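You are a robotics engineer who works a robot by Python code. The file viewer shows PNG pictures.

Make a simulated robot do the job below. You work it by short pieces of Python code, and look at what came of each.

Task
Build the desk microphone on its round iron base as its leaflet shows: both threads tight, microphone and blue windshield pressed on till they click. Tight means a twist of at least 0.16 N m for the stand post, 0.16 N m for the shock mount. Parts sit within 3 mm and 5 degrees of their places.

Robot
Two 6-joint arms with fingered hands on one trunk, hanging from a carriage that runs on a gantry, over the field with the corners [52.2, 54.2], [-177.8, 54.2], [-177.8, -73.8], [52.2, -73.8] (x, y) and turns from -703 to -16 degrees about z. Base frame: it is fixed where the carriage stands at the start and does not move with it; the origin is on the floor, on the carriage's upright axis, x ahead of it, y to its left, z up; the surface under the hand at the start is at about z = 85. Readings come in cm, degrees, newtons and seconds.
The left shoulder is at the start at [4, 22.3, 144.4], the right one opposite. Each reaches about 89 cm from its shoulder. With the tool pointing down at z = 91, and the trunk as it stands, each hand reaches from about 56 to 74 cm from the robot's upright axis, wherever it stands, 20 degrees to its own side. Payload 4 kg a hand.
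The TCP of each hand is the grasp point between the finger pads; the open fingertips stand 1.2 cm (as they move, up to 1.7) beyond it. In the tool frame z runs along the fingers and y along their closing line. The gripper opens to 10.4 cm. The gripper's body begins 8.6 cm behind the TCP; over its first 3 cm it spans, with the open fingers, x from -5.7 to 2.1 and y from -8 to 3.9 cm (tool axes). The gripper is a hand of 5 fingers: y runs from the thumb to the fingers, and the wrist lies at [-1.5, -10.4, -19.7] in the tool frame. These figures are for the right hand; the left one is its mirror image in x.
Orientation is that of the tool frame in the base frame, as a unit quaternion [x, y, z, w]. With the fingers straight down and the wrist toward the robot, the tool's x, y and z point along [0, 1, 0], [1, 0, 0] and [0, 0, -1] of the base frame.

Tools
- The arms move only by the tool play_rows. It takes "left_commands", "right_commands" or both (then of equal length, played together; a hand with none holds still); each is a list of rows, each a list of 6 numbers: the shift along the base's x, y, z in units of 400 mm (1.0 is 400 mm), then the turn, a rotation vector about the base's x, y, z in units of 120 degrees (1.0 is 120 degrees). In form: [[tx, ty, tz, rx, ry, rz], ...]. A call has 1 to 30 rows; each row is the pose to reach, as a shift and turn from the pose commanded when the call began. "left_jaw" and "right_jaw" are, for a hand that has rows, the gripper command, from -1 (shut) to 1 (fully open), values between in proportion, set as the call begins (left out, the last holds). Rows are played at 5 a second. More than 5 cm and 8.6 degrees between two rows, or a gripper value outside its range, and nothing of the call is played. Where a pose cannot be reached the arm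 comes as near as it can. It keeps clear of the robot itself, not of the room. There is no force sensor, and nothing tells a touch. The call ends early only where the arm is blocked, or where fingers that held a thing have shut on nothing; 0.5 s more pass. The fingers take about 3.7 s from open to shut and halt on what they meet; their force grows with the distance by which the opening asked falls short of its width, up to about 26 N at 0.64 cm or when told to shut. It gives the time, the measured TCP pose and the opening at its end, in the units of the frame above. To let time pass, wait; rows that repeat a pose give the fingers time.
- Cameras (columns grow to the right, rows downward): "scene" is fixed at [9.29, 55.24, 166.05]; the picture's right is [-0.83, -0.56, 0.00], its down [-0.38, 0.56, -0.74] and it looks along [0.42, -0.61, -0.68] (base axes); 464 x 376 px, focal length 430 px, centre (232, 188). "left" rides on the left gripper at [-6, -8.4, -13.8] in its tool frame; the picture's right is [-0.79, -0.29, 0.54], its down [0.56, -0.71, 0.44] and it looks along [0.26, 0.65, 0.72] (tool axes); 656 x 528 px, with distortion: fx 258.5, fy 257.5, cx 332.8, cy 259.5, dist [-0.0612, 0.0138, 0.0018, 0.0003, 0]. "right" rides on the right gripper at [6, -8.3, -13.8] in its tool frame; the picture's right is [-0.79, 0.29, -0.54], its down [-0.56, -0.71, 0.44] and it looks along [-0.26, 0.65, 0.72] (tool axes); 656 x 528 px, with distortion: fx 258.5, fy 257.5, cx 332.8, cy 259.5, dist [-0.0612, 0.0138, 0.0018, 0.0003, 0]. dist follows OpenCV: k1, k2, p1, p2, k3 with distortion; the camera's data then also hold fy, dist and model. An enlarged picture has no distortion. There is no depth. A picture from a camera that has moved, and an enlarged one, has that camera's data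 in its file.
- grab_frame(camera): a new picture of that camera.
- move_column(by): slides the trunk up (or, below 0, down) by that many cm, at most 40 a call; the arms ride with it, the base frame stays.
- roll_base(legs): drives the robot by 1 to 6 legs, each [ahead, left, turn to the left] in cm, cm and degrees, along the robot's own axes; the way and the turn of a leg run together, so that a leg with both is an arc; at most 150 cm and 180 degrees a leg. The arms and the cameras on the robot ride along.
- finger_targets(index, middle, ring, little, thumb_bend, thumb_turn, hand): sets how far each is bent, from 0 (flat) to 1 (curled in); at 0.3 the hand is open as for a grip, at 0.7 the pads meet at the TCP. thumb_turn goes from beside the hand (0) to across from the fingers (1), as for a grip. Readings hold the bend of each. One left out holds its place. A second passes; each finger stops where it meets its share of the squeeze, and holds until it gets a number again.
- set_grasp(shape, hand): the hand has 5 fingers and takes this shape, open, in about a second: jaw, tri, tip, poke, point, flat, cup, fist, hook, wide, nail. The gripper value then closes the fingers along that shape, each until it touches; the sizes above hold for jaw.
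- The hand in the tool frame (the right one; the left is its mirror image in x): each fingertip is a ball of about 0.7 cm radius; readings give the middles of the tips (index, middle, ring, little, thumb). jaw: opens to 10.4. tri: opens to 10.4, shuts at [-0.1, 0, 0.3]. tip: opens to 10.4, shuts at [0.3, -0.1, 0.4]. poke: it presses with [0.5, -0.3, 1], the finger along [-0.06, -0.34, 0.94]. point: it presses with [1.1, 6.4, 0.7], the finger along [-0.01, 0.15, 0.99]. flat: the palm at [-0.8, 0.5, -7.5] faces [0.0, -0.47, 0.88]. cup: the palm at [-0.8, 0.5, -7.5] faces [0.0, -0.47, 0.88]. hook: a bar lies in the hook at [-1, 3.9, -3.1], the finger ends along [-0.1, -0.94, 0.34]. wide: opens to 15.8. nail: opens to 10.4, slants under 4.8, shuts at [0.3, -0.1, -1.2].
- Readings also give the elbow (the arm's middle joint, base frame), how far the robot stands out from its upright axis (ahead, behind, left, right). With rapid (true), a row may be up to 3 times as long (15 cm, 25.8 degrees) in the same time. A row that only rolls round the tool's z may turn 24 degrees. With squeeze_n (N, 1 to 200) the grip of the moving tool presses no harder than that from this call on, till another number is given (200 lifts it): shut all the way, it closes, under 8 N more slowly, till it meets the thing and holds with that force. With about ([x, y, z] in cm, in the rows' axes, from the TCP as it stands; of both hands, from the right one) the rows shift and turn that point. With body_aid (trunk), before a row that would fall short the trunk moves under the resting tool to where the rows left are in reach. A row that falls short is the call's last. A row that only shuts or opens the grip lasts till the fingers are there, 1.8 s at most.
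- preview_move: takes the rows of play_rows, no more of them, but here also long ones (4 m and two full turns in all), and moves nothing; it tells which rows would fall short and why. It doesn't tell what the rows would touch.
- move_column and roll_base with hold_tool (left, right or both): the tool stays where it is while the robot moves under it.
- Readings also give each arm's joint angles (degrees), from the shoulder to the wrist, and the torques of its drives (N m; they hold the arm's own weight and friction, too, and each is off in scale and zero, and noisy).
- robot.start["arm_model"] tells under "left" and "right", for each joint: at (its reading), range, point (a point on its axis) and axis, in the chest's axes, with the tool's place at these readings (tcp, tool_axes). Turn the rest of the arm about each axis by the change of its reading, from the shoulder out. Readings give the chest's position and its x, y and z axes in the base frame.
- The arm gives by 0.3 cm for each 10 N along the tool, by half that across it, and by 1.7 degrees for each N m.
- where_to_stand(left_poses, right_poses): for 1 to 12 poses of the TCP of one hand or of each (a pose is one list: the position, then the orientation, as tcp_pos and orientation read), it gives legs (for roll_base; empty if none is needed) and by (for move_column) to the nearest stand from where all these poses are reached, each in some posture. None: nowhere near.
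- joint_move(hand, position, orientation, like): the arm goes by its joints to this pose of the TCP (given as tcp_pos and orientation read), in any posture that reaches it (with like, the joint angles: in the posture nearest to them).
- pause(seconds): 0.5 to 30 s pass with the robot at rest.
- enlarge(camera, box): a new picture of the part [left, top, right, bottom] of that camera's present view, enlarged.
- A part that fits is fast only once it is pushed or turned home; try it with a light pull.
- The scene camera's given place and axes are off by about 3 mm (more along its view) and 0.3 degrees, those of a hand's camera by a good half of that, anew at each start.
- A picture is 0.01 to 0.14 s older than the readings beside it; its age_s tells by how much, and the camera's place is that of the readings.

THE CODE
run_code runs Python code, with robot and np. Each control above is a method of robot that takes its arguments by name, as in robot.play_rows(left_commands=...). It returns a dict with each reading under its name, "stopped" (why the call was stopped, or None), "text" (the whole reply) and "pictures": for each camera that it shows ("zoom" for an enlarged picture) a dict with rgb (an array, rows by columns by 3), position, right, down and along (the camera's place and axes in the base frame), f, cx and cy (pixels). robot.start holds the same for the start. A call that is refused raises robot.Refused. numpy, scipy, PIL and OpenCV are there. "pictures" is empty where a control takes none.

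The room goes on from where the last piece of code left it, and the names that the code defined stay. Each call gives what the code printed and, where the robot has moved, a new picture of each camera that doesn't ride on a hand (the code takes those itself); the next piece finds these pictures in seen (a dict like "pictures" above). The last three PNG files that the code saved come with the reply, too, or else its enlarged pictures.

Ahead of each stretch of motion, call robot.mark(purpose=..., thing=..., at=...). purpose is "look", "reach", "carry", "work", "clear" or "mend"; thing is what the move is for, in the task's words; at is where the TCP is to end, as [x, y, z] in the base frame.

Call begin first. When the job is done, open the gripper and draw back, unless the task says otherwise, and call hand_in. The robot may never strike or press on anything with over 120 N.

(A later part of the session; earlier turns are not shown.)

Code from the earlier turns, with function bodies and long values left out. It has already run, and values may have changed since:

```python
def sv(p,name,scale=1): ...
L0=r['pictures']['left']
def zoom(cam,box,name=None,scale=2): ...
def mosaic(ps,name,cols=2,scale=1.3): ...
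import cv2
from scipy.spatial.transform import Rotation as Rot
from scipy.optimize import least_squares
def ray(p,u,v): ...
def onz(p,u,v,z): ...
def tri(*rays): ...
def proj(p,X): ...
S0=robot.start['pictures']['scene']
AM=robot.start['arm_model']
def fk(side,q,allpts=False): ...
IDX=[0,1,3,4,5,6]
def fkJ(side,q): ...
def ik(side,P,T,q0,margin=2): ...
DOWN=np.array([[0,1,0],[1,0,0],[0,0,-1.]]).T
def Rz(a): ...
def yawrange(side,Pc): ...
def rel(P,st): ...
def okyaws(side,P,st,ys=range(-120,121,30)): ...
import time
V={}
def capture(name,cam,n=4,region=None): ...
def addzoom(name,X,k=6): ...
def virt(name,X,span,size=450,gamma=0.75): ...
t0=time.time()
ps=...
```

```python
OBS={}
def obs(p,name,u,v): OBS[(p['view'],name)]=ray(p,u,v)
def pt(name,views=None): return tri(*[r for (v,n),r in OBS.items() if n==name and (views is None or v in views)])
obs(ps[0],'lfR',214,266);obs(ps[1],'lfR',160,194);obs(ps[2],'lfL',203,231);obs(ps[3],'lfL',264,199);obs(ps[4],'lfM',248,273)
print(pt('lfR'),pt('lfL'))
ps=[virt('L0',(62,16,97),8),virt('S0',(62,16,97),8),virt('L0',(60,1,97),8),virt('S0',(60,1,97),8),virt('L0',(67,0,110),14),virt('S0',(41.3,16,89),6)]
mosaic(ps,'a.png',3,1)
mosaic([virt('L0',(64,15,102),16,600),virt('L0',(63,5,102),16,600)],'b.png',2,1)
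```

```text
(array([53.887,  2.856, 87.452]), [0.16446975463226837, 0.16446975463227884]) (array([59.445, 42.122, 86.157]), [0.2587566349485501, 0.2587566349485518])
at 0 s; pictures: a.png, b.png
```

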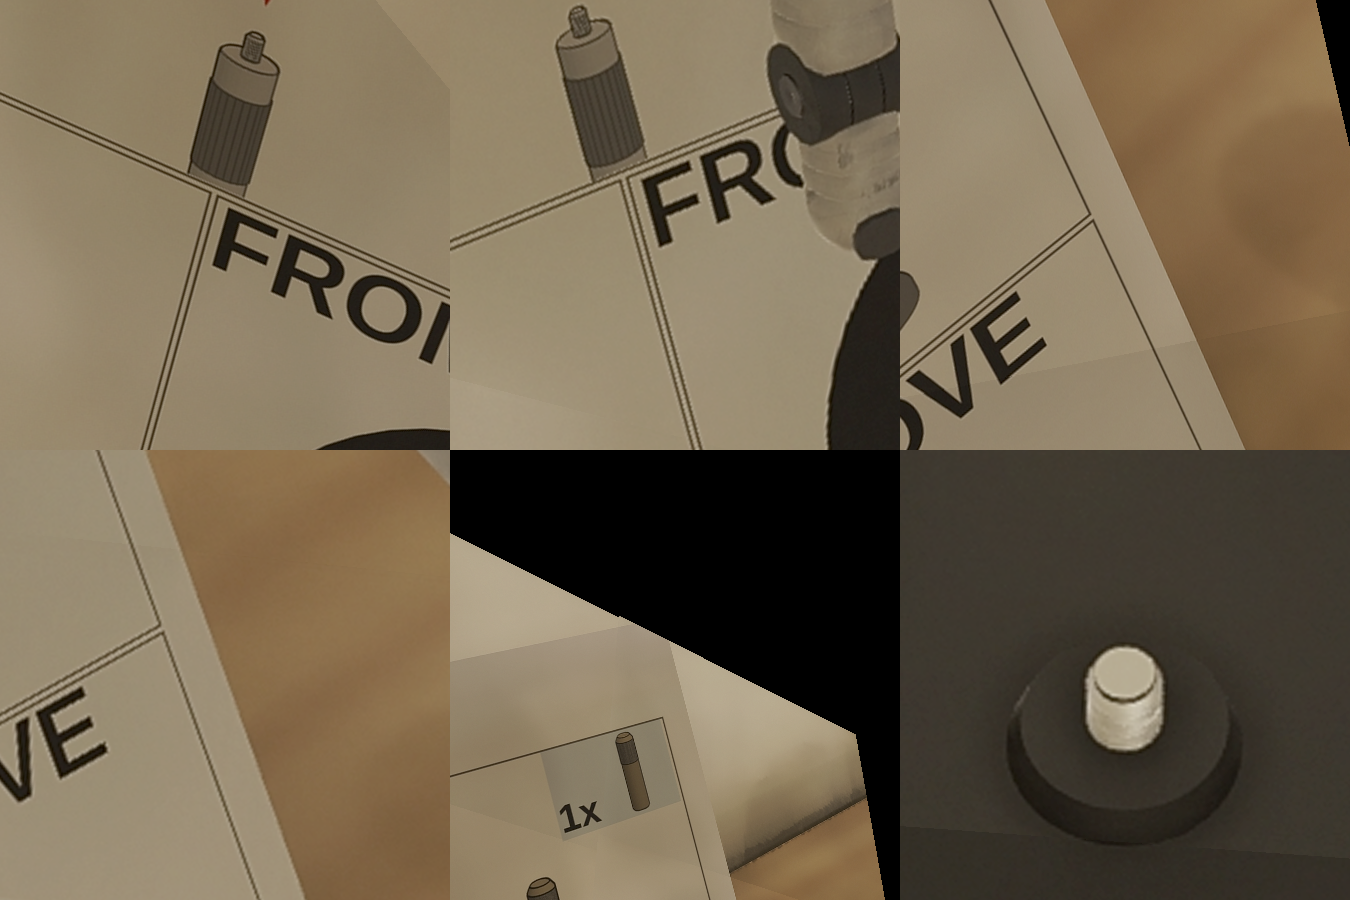

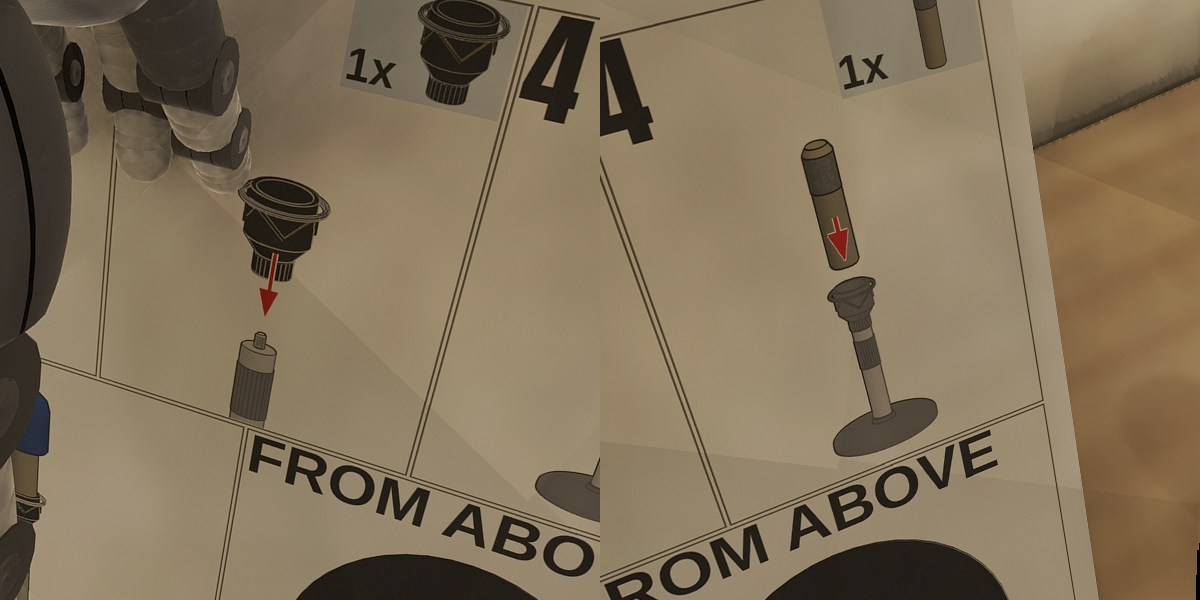

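```python
obs(ps[0],'lfF',218,195);obs(ps[1],'lfF',628-450,178);obs(ps[2],'lfE',1093-900,220);obs(ps[3],'lfE',163,631-450);obs(ps[4],'lfT',663-450,717-450);obs(ps[5],'stud',1124.5-900,673-450)
print(pt('lfF'),pt('lfE'))
last=robot.start
def pose(side,r=None):
    r=r or last
    return np.array(r[side+'_tcp_pos'],float),Rot.from_quat(r[side+'_orientation']).as_matrix()
CMD={}
def sync():
    for s in ('left','right'): CMD[s]=pose(s)
sync()
def yawof(T):
    M=T@DOWN.T;return np.degrees(np.arctan2(M[1,0]-M[0,1],M[0,0]+M[1,1]))
def rep(r,side='left',tips=False):
    global last;last=r
    P,T=pose(side,r)
    print('t',r['time'],'stop',r['stopped'],side,P,'yaw %.1f'%yawof(T),'z',T[:,2],'w',r[side+'_gripper_width'],'q',r[side+'_joint angles'],'tq',r[side+'_joint torques'],'chest',r['chest position'])
    if tips: print('   tips',r[side+'_fingertips'],'bend',r[side+'_bend'])
    return r
def torows(side,poses):
    P0,T0=CMD[side]
    return [[float(x) for x in np.r_[(P-P0)/40,np.degrees(Rot.from_matrix(T@T0.T).as_rotvec())/120]] for P,T in poses]
def line(A,B,step=3,ang=7.5,n=None,ease=True):
    (P0,T0),(P1,T1)=A,B;P0=np.array(P0,float);P1=np.array(P1,float)
    rv=Rot.from_matrix(T1@T0.T).as_rotvec()
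    m=max(np.linalg.norm(P1-P0)/step,np.degrees(np.linalg.norm(rv))/ang)
    if n is None: n=max(1,int(np.ceil(m+(1 if ease and m>1.5 else 0))))
    w=np.ones(n)
    if ease and n>2: w[0]=w[-1]=.5
    s=np.cumsum(w)/w.sum()
    return [(P0+(P1-P0)*k,Rot.from_rotvec(rv*k).as_matrix()@T0) for k in s]
def play(left=None,right=None,tips=False,**kw):
    if left: kw['left_commands']=torows('left',left)
    if right: kw['right_commands']=torows('right',right)
    r=robot.play_rows(**kw)
    if left: CMD['left']=left[-1]
    if right: CMD['right']=right[-1]
    return rep(r,'left' if left else 'right',tips)
def prev(left=None,right=None):
    kw={}
    if left: kw['left_commands']=torows('left',left)
    if right: kw['right_commands']=torows('right',right)
    print(robot.preview_move(**kw)['text'])
def D(yaw): return Rz(yaw)@DOWN
def jaw(w): return float(np.clip(2*w/10.4-1,-1,1))
robot.mark(purpose='reach',thing='stand post',at=[40.5,-13.5,97])
rep(robot.move_column(by=6));sync()
print(last['text'])
lp=line(CMD['left'],((41,14,110),D(-40)))
rp=line(CMD['right'],(CMD['right'][0]+[-10,0,0],CMD['right'][1]),n=len(lp))
prev(lp,rp)
```

```text
(array([62.555, 16.328, 97.632]), [0.32204860840257915, 0.32204860840256383]) (array([59.649,  2.623, 99.407]), [0.22334224864802182, 0.22334224864802676])
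t 1.3 stop None left [ 59.32  18.39 111.6 ] yaw 0.0 z [ 0.001 -0.001 -1.   ] w 10.36 q [23.1, -13.8, 0.0, 92.3, -13.7, -78.4, -0.6] tq [17.01, -6.69, -0.26, 6.78, -1.0, 0.84, -0.31] chest [0.02, 0.07, 150.33]
time: 1.3
left_tcp_pos: [59.32, 18.39, 111.6]
left_orientation: [0.707, 0.707, 0.0, 0.001]
left_gripper_width: 10.36
left_shape: jaw
left_bend: [0.3, 0.3, 0.3, 0.3, 0.3, 0.98]
left_fingertips: [[-1.09, 5.85, 0.33], [1.01, 5.83, 0.42], [3.1, 5.92, -0.04], [5.44, 5.51, -1.78], [0.0, -5.91, 0.12]]
left_joint angles: [23.1, -13.8, 0.0, 92.3, -13.7, -78.4, -0.6]
left_joint torques: [17.01, -6.69, -0.26, 6.78, -1.0, 0.84, -0.31]
left_elbow: [19.83, 14.28, 120.74]
right_tcp_pos: [50.61, -36.25, 115.13]
right_orientation: [0.707, 0.707, 0.0, -0.001]
right_gripper_width: 10.4
right_shape: jaw
right_bend: [0.3, 0.3, 0.3, 0.3, 0.3, 0.98]
right_fingertips: [[1.08, 5.75, 0.35], [-1.03, 5.88, 0.34], [-3.04, 5.86, -0.04], [-5.49, 5.45, -1.79], [-0.01, -5.88, 0.26]]
right_joint angles: [9.5, 23.2, 0.0, 115.8, 20.5, -86.6, 9.9]
right_joint torques: [11.1, 8.65, -0.25, 6.37, -0.85, 0.65, 0.12]
right_elbow: [12.24, -35.94, 119.66]
trunk travel left (down, up): [-67.7, 12.3]
robot x, y, heading: [-0.07, -0.19, 0.1]
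stands out: [67.1, 9.4, 29.0, 42.6]
chest position: [0.02, 0.07, 150.33]
chest axes: [[1.0, 0.0, -0.0001], [0.0, 1.0, 0.0], [0.0001, 0.0, 1.0]]
left hand would fall short: row 1, 2, 3, 4, 5, 6, 7, 8 (row 1: the arm would meet the robot's body; short by 1.3 cm and 3.0 degrees; another posture of the arm reaches the last pose; with body_aid the robot looks for a place from which the rows are in reach)
left fingertips at the last pose, as now bent (base frame): [[44.9, 9.4, 109.8], [46.3, 11.0, 109.7], [47.7, 12.6, 110.1], [48.9, 14.7, 111.9], [36.6, 17.8, 109.9]]
right fingertips at the last pose, as now bent (base frame): [[46.4, -35.2, 114.9], [46.5, -37.3, 114.8], [46.5, -39.4, 115.2], [46.1, -41.8, 117.0], [34.7, -36.3, 115.0]]
at 1 s; pictures: scene
```

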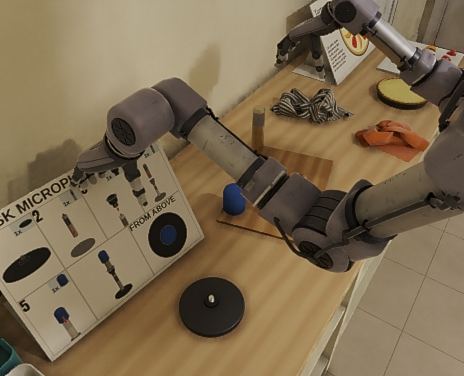

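```python
def prev(left=None,right=None,short=True):
    kw={}
    if left: kw['left_commands']=torows('left',left)
    if right: kw['right_commands']=torows('right',right)
    t=robot.preview_move(**kw)['text']
    print(' | '.join(l[:210] for l in t.split('\n') if 'fingertips' not in l) if short else t)
A=(np.array([45,30,110.]),D(0))
for y,yw in ((22,0),(18,-30),(16,-45),(14,-60),(12,-60),(16,-30)):
    B=(np.array([40.5,y,108.]),D(yw));C=(np.array([40.5,y,97.]),D(yw))
    print(y,yw,ik('left',C[0]-[0,0,150.3],C[1],AM['left']['at']),end=' ');prev([A,B,C])
for y in (36,42,46,50):
  for z in (99,106):
    print(y,z,end=' ');prev([A]+[(np.array([41.3,y,z]),D(w)) for w in (0,30,60,75,90,60,30,0,-30,-60,-75,-90,-105)])
```

```text
22 0 (array([-12.88 , -10.735,   0.   , 109.316,  -8.028, -59.188,  -4.116]), np.float64(8.033808197141288e-05)) left hand would fall short: row 2, 3 (row 2: the arm would meet the robot's body; short by 1.2 cm and 0.0 degrees; another posture of the arm reaches the last pose; with body_aid the robot looks for a place fro
18 -30 (array([ -9.767,  -7.937,   0.   , 110.442,  12.441, -69.39 , -34.701]), np.float64(6.043088718826312e-05)) every row is in reach
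16 -45 (array([ -6.746,  -7.249,   0.   , 108.873,  19.744, -76.543, -47.762]), np.float64(0.0032715145520854773)) every row is in reach
14 -60 (array([ -2.959,  -7.594,   0.   , 105.886,  24.54 , -84.401, -60.021]), np.float64(0.00010850743584235637)) every row is in reach
12 -60 (array([ -2.847, -11.455,   0.   , 105.227,  20.93 , -84.289, -61.176]), np.float64(0.00011592432562579836)) left hand would fall short: row 2, 3 (row 2: the arm would meet the robot's body; short by 2.4 cm and 8.0 degrees; another posture of the arm reaches the last pose; with body_aid the robot looks for a place fro
16 -30 (array([ -9.651, -12.128,   0.   , 109.865,   9.061, -69.203, -36.29 ]), np.float64(6.465065280752738e-05)) left hand would fall short: row 2, 3 (row 2: the arm would meet the robot's body; short by 2.9 cm and 6.0 degrees; another posture of the arm reaches the last pose; with body_aid the robot looks for a place fro
36 99 every row is in reach
36 106 every row is in reach
42 99 every row is in reach
42 106 every row is in reach
46 99 every row is in reach
46 106 every row is in reach
50 99 every row is in reach
50 106 every row is in reach
at 1 s; pictures: scene
```

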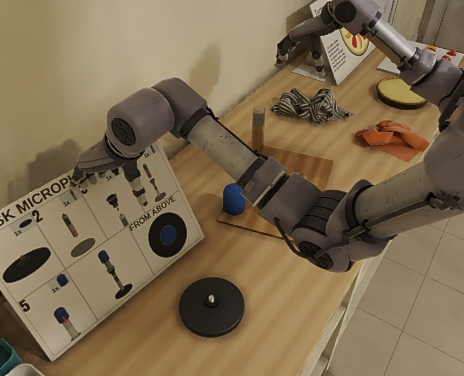

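```python
print('sign bottom',onz(seen['scene'],338,85,85),onz(seen['scene'],378,45,85),onz(seen['scene'],293,72,85))
lp=line(CMD['left'],((44,24,110),D(-45)))
rp=line(CMD['right'],(CMD['right'][0]+[-10,0,2],CMD['right'][1]),n=len(lp))
t=robot.preview_move(left_commands=torows('left',lp),right_commands=torows('right',rp))['text'];print(t)
if 'fall short' not in t:
    rep(robot.set_grasp(shape='tri',hand='left'),tips=True)
    play(lp,rp,left_jaw=jaw(7.5),tips=True)
    capture('L1','left');sv(V['L1']['p'],'a.png',1.5)
```

```text
sign bottom [ 58.544 -87.792  85.   ] [  58.607 -130.212   85.   ] [ 77.488 -87.307  85.   ]
every row is in reach
left fingertips at the last pose, as now bent (base frame): [[47.5, 19.1, 109.8], [49.0, 20.5, 109.7], [50.5, 22.0, 110.1], [51.9, 24.0, 111.9], [40.0, 28.2, 109.9]]
right fingertips at the last pose, as now bent (base frame): [[46.4, -35.2, 116.9], [46.5, -37.3, 116.8], [46.5, -39.4, 117.2], [46.1, -41.8, 119.0], [34.7, -36.3, 117.0]]
t 2.2 stop None left [ 59.37  18.44 111.7 ] yaw 0.0 z [ 0.001 -0.001 -1.   ] w 10.37 q [23.1, -13.9, 0.0, 92.4, -13.7, -78.4, -0.6] tq [16.7, -6.21, -0.28, 6.53, -0.92, 0.91, -0.33] chest [0.03, 0.07, 150.33]
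   tips [[-1.09, 5.85, 0.33], [1.01, 5.83, 0.42], [2.57, -0.8, -5.07], [4.16, -1.11, -5.6], [0.0, -5.91, 0.12]] bend [0.3, 0.3, 0.93, 0.93, 0.3, 0.98]
t 4.3 stop None left [ 44.16  23.99 110.14] yaw -45.2 z [ 0.004  0.006 -1.   ] w 7.5 q [2.8, 12.5, 0.0, 121.9, 36.2, -92.7, -30.5] tq [10.32, 1.06, -0.78, 6.5, -0.43, 0.67, -0.24] chest [0.04, 0.07, 150.33]
   tips [[-0.98, 4.41, 0.44], [1.0, 4.38, 0.4], [2.55, -0.71, -5.47], [4.25, -0.98, -6.15], [-0.02, -4.45, 0.3]] bend [0.41, 0.41, 0.95, 0.96, 0.41, 0.99]
at 4 s; pictures: scene, a.png
```

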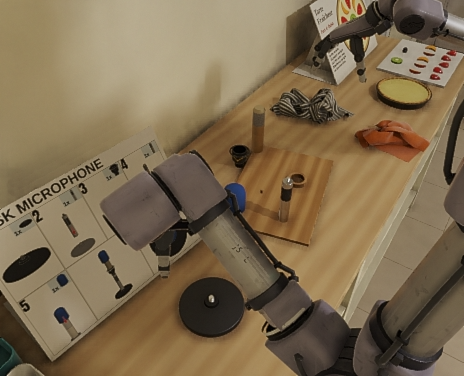

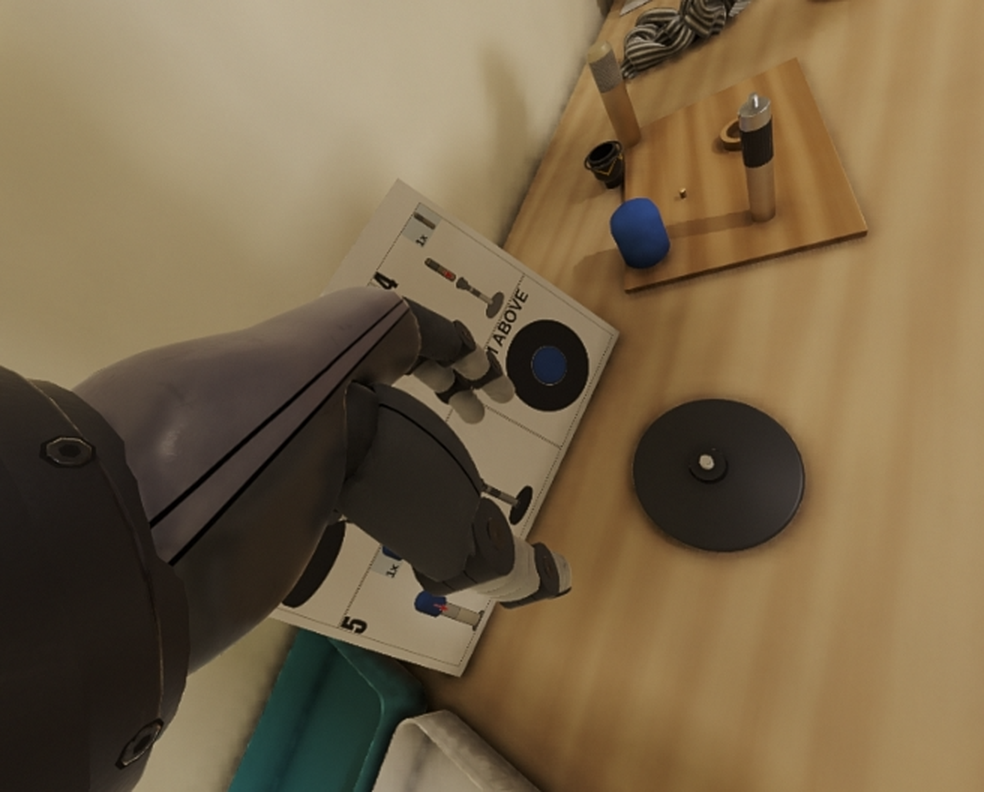

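```python
capture('S1','scene',6,[200,90,350,260])
addzoom('S1',(40.5,-13.5,94));addzoom('S1',(53,-10,90));addzoom('S1',(62,-26.6,88));addzoom('S1',(41.3,16,87),5)
for X in ((40.5,-13.5,99),(40.5,-13.5,90),(41.3,16,89),(62,-26.6,88),(53,-10,90)): addzoom('L1',X)
rep(robot.roll_base(legs=[[0,-30,0]]));sync();print(last['robot x, y, heading'])
capture('L2','left');sv(V['L2']['p'],'a.png',1.5)
PT={'lfR':(53.9,2.8,86.5),'lfL':(59.4,42.1,86.2),'lfE':(59.6,2.4,98.5),'lfF':(62.5,16.3,97.6),'stud':(41.3,16,89),'post':(40.5,-13.5,101),'mic':(61.1,-34.6,101.2),'mount':(62.2,-26.6,91.1),'peg':(49.7,-18.5,86.8),'ring':(44.1,-28.4,88),'bc':(39.8,-42.6,86.5)}
keys=[('L1','lfR'),('L1','lfL'),('L1','lfE'),('L1','stud'),('L1','post'),('L1','mic'),('L1','mount'),('L1','peg'),('S1','peg')]
ps=[virt(v,PT[k],7) for v,k in keys];mosaic(ps,'b.png',3,1)
keys2=[('L2','lfR'),('L2','stud'),('L2','post'),('L2','mic'),('L2','mount'),('L2','peg'),('S1','post'),('S1','mic'),('S1','mount')]
ps2=[virt(v,PT[k],7) for v,k in keys2];mosaic(ps2,'c.png',3,1)
```

```text
t 6.5 stop None left [ 44.17  -5.84 110.15] yaw -45.2 z [ 0.002  0.005 -1.   ] w 7.5 q [2.8, 12.5, 0.0, 121.9, 36.3, -92.7, -30.3] tq [9.97, 0.99, 0.06, 6.22, -0.48, 0.79, -0.31] chest [0.05, -29.9, 150.35]
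[0.23, -29.7, -0.0]
at 7 s; pictures: scene, a.png, b.png, c.png
```

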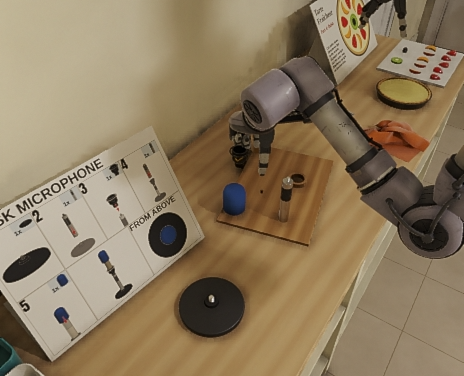

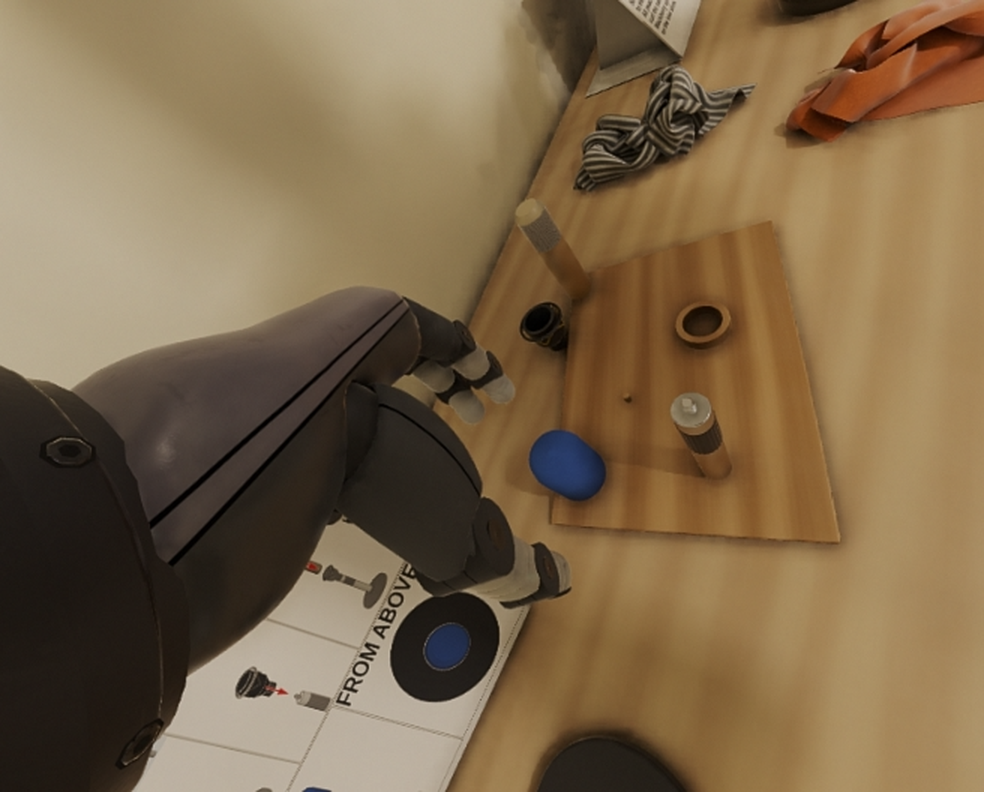

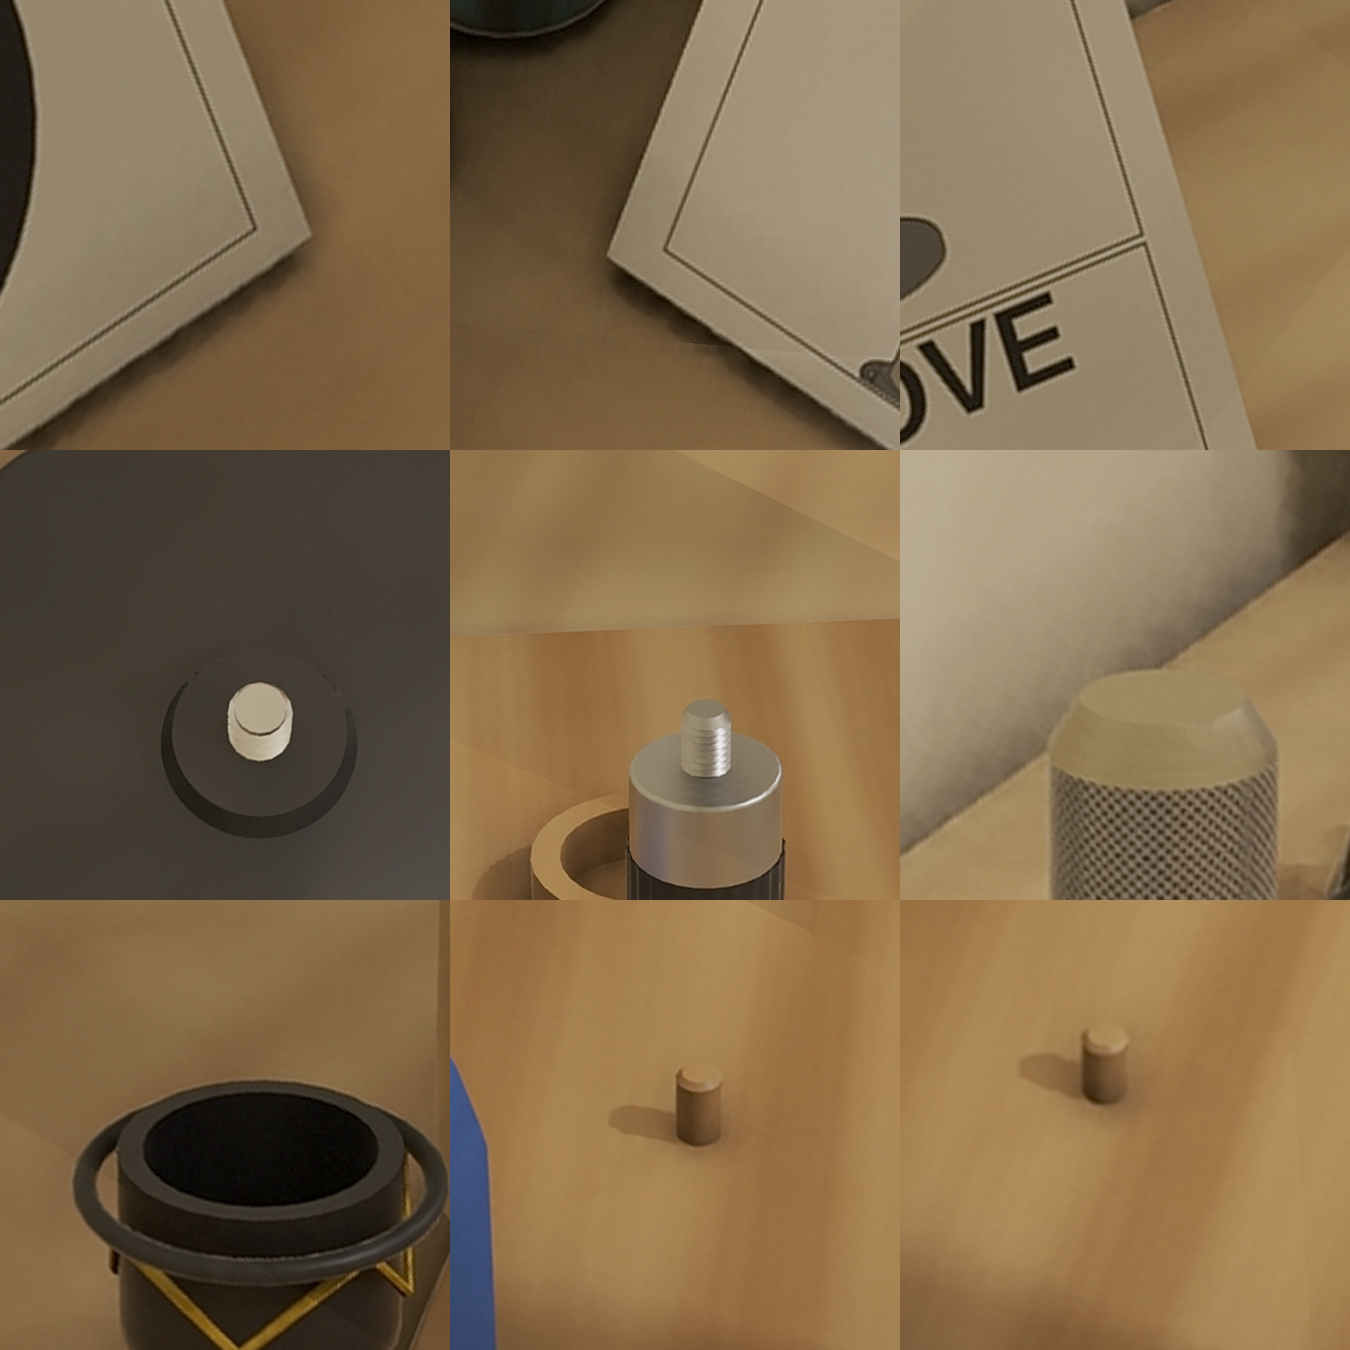

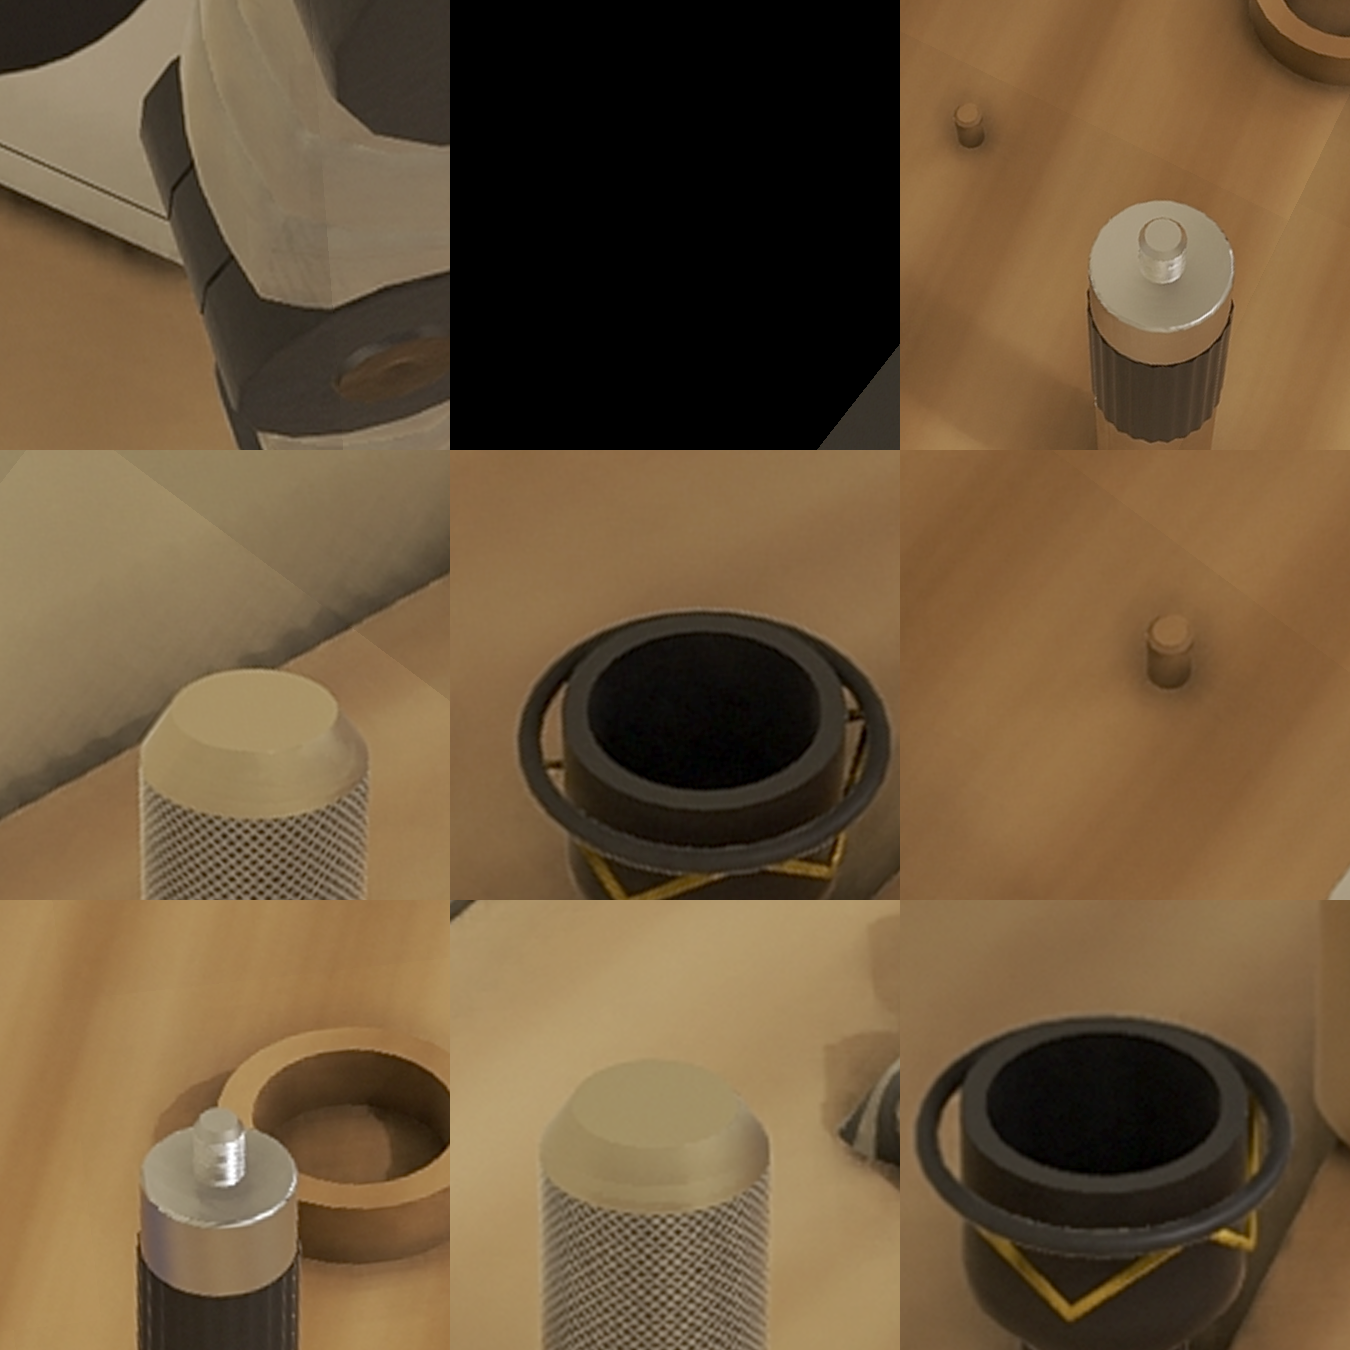

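```python
def pick(ps,L,cols=3,size=450):
    for name,x,y in L:
        i=int(y//size)*cols+int(x//size);obs(ps[i],name,x%size,y%size)
pick(ps,[('lfR',256,229),('lfL',666,249),('lfE',1144,243),('stud',260.5,707),('post',706.5,709),('mic',1162,698),('mount',261.5,1149),('peg',698,1075),('peg',1105,1035)])
pick(ps2,[('post',1163,234.5),('mic',255,711),('mount',703.5,711),('peg',1170,630),('post',1119+100-1000,1119),('mic',656,1104),('mount',1104,1103)])
ps=[virt('R0',PT[k],7) for k in ('mic','mount','peg')]+[virt('L2',PT[k],7) for k in ('lfF',)]+[virt('L2',(61.5,12,98),7),virt('L1',(66,1,109.5),7)]
mosaic(ps,'a.png',3,1)
def camR(p): return np.array([p['right'],p['down'],p['along']]).T
BA={}
def corr(view,o,d,par=None):
    par=par or BA
    v=V[view];C=camR(v['p']);c=par.get(v['cam'],np.zeros(6))
    w=C@c[3:];t=C@c[:3]
    if v['cam']!='scene':
        e=par.get(view,np.zeros(6));w=w+e[3:];t=t+e[:3]
    return o+t,cv2.Rodrigues(np.radians(w))[0]@d
def bundle(verbose=True):
    from collections import Counter
    cnt=Counter(n for v,n in OBS);names=[n for n in cnt if len({('S' if V[v]['cam']=='scene' else v) for v,m in OBS if m==n})>1]
    views=sorted({v for v,n in OBS if V[v]['cam']!='scene'});blocks=['scene','left','right']+views
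    sig=np.array([[.3]*3+[.3]*3,[.15]*3+[.17]*3,[.15]*3+[.17]*3]+[[.06]*3+[.08]*3]*len(views))
    x0=np.r_[np.zeros(6*len(blocks)),np.concatenate([pt(n)[0] for n in names])]
    ks=[k for k in OBS if k[1] in names]
    def unpack(x): return {b:x[6*i:6*i+6] for i,b in enumerate(blocks)},{n:x[6*len(blocks)+3*i:][:3] for i,n in enumerate(names)}
    def f(x):
        par,P=unpack(x);r=[x[:6*len(blocks)]/sig.ravel()]
        for v,n in ks:
            o,d=corr(v,*OBS[(v,n)],par);r.append(np.cross(P[n]-o,d)/0.025)
        return np.concatenate(r)
    s=least_squares(f,x0);par,P=unpack(s.x);BA.clear();BA.update(par);PT.update(P)
    sd=np.sqrt(np.diag(np.linalg.inv(s.jac.T@s.jac)));sp,sP=unpack(sd)
    if verbose:
        for b in blocks: print(b,par[b],'+-',sp[b])
        res=np.linalg.norm(s.fun[6*len(blocks):].reshape(-1,3),axis=1)*.025
        print('res',[(k,round(float(r),3)) for k,r in zip(ks,res) if r>0.03],res.mean())
    for n in names: print(n,P[n],sP[n])
bundle()
```

```text
scene [ 0.058  0.04   0.11  -0.327  0.228  0.125] +- [0.196 0.189 0.194 0.114 0.121 0.126]
left [-0.053  0.015 -0.005 -0.094 -0.159 -0.006] +- [0.124 0.107 0.127 0.111 0.118 0.125]
right [-0. -0. -0. -0. -0. -0.] +- [0.15 0.15 0.15 0.17 0.17 0.17]
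L0 [-0.005  0.005 -0.014 -0.001  0.013  0.016] +- [0.056 0.056 0.05  0.072 0.076 0.068]
L1 [ 0.02   0.009 -0.017  0.054 -0.009  0.008] +- [0.051 0.055 0.047 0.065 0.065 0.062]
L2 [-0.014 -0.011  0.035 -0.044 -0.025  0.003] +- [0.052 0.057 0.055 0.073 0.069 0.072]
res [] 0.007967438846226811
lfR [53.933  2.421 85.994] [0.126 0.158 0.241]
lfL [59.174 42.252 86.055] [0.136 0.117 0.228]
lfF [62.368 16.394 97.298] [0.125 0.119 0.196]
lfE [60.416  1.56  97.305] [0.144 0.167 0.228]
stud [40.741 16.163 88.781] [0.126 0.124 0.249]
post [ 40.32  -14.132  99.915] [0.137 0.151 0.185]
mic [ 60.839 -34.755 100.707] [0.204 0.257 0.224]
mount [ 62.001 -26.781  90.547] [0.192 0.22  0.234]
peg [ 49.974 -19.5    86.855] [0.158 0.183 0.22 ]
at 7 s; pictures: a.png
```

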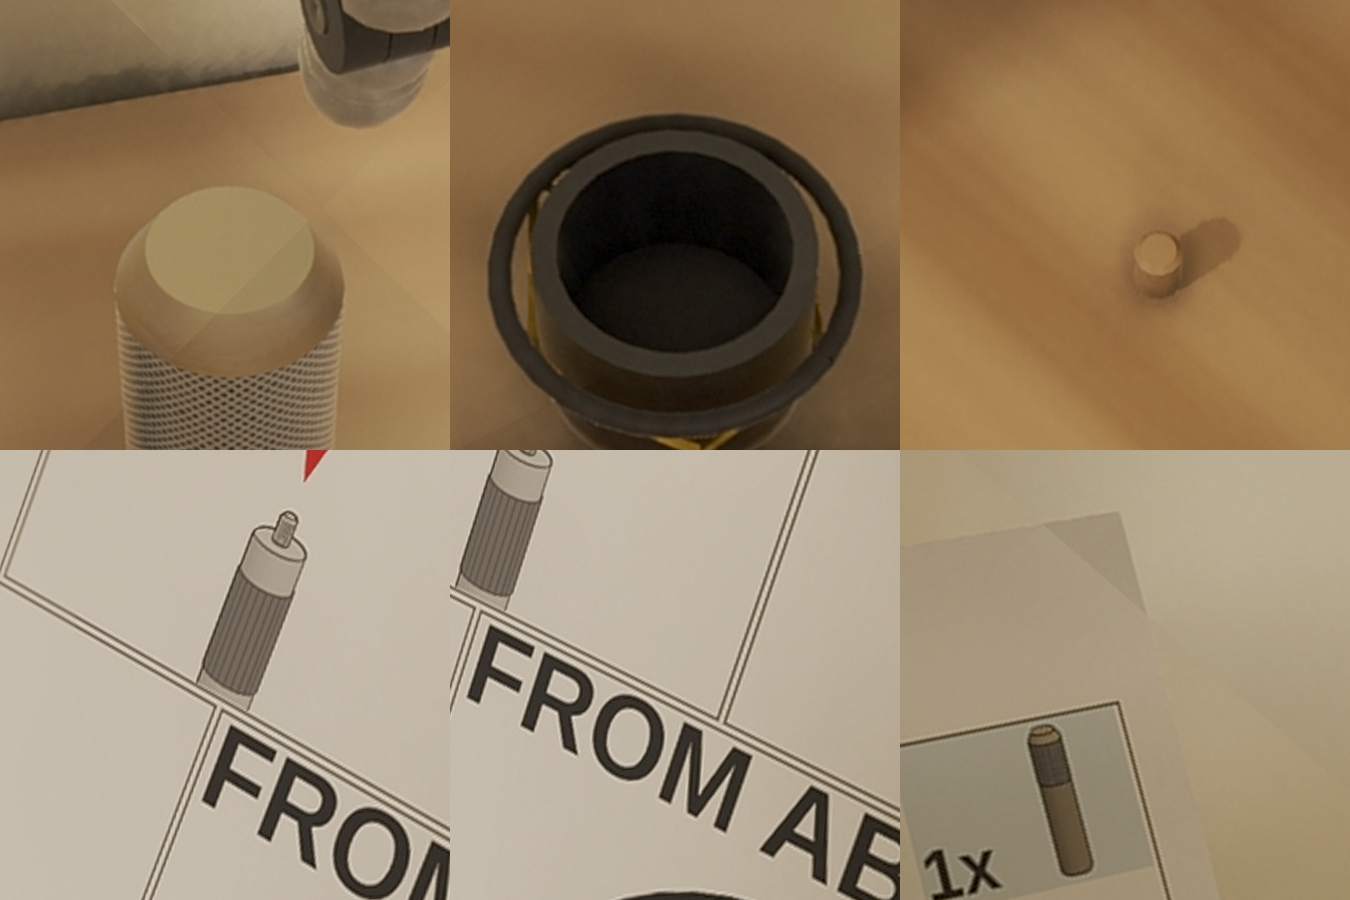

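```python
pick(ps,[('mic',230,249),('mount',675.5,250),('peg',1157.5,250.5),('lfF',221,710),('lfM',718,713),('lfT',1119,703)])
bundle()
def cv(p):
    q=dict(p);o=p['position']
    for k in ('right','down','along'): q['position'],q[k]=corr(p['view'],o,p[k])
    return q
def zaxis(p,u,v,xy,r=0):
    "height where pixel's ray meets the near side (r>0) of an upright cylinder"
    o,d=ray(cv(p),u,v);h=np.array(xy[:2])-o[:2];L=np.linalg.norm(h);h/=L
    return o[2]+d[2]*(L-r)/(d[:2]@h)
pp=[virt('L1',PT['post']-[0,0,7],14,700),virt('L1',PT['mount']-[0,0,3],9,700),virt('L1',(53,-10,89),11,700),virt('L1',PT['mic']-[0,0,7],16,700)]
mosaic(pp,'a.png',2,1)
pq=[virt('S1',PT['post']-[0,0,7],14,700),virt('S1',PT['stud']-[0,0,2],17,700),virt('L2',(53,-10,89),11,700),virt('S1',(53,-10,89),11,700)]
mosaic(pq,'b.png',2,1)
```

```text
scene [ 0.083  0.007  0.056 -0.298  0.232  0.099] +- [0.182 0.181 0.169 0.101 0.11  0.115]
left [-0.103 -0.02  -0.142 -0.098 -0.163 -0.014] +- [0.097 0.092 0.105 0.101 0.105 0.103]
right [-0.035  0.066  0.151 -0.     0.049  0.015] +- [0.125 0.121 0.121 0.151 0.153 0.131]
L0 [ 0.     0.004 -0.019 -0.007  0.02   0.046] +- [0.054 0.054 0.047 0.069 0.075 0.067]
L1 [ 0.018 -0.009 -0.024  0.023  0.002  0.011] +- [0.05  0.053 0.047 0.06  0.064 0.055]
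L2 [-0.023  0.015  0.07  -0.015 -0.045 -0.027] +- [0.049 0.052 0.05  0.064 0.068 0.061]
R0 [ 0.007 -0.008 -0.025 -0.005 -0.007 -0.007] +- [0.058 0.059 0.058 0.078 0.078 0.078]
res [] 0.010196148046112082
lfR [53.893  2.402 86.12 ] [0.108 0.115 0.188]
lfL [59.1   42.229 86.198] [0.121 0.113 0.192]
lfM [61.727 11.517 97.665] [0.113 0.096 0.161]
lfF [62.317 16.388 97.41 ] [0.106 0.095 0.154]
lfE [60.381  1.545 97.428] [0.123 0.12  0.18 ]
lfT [ 66.943   0.63  108.827] [0.323 0.23  0.224]
stud [40.686 16.158 88.939] [0.106 0.107 0.218]
post [ 40.262 -14.062 100.117] [0.106 0.112 0.141]
mic [ 60.761 -34.668 100.906] [0.159 0.156 0.166]
mount [ 61.945 -26.742  90.724] [0.147 0.14  0.173]
peg [ 49.87  -19.372  87.14 ] [0.119 0.125 0.16 ]
at 7 s; pictures: a.png, b.png
```

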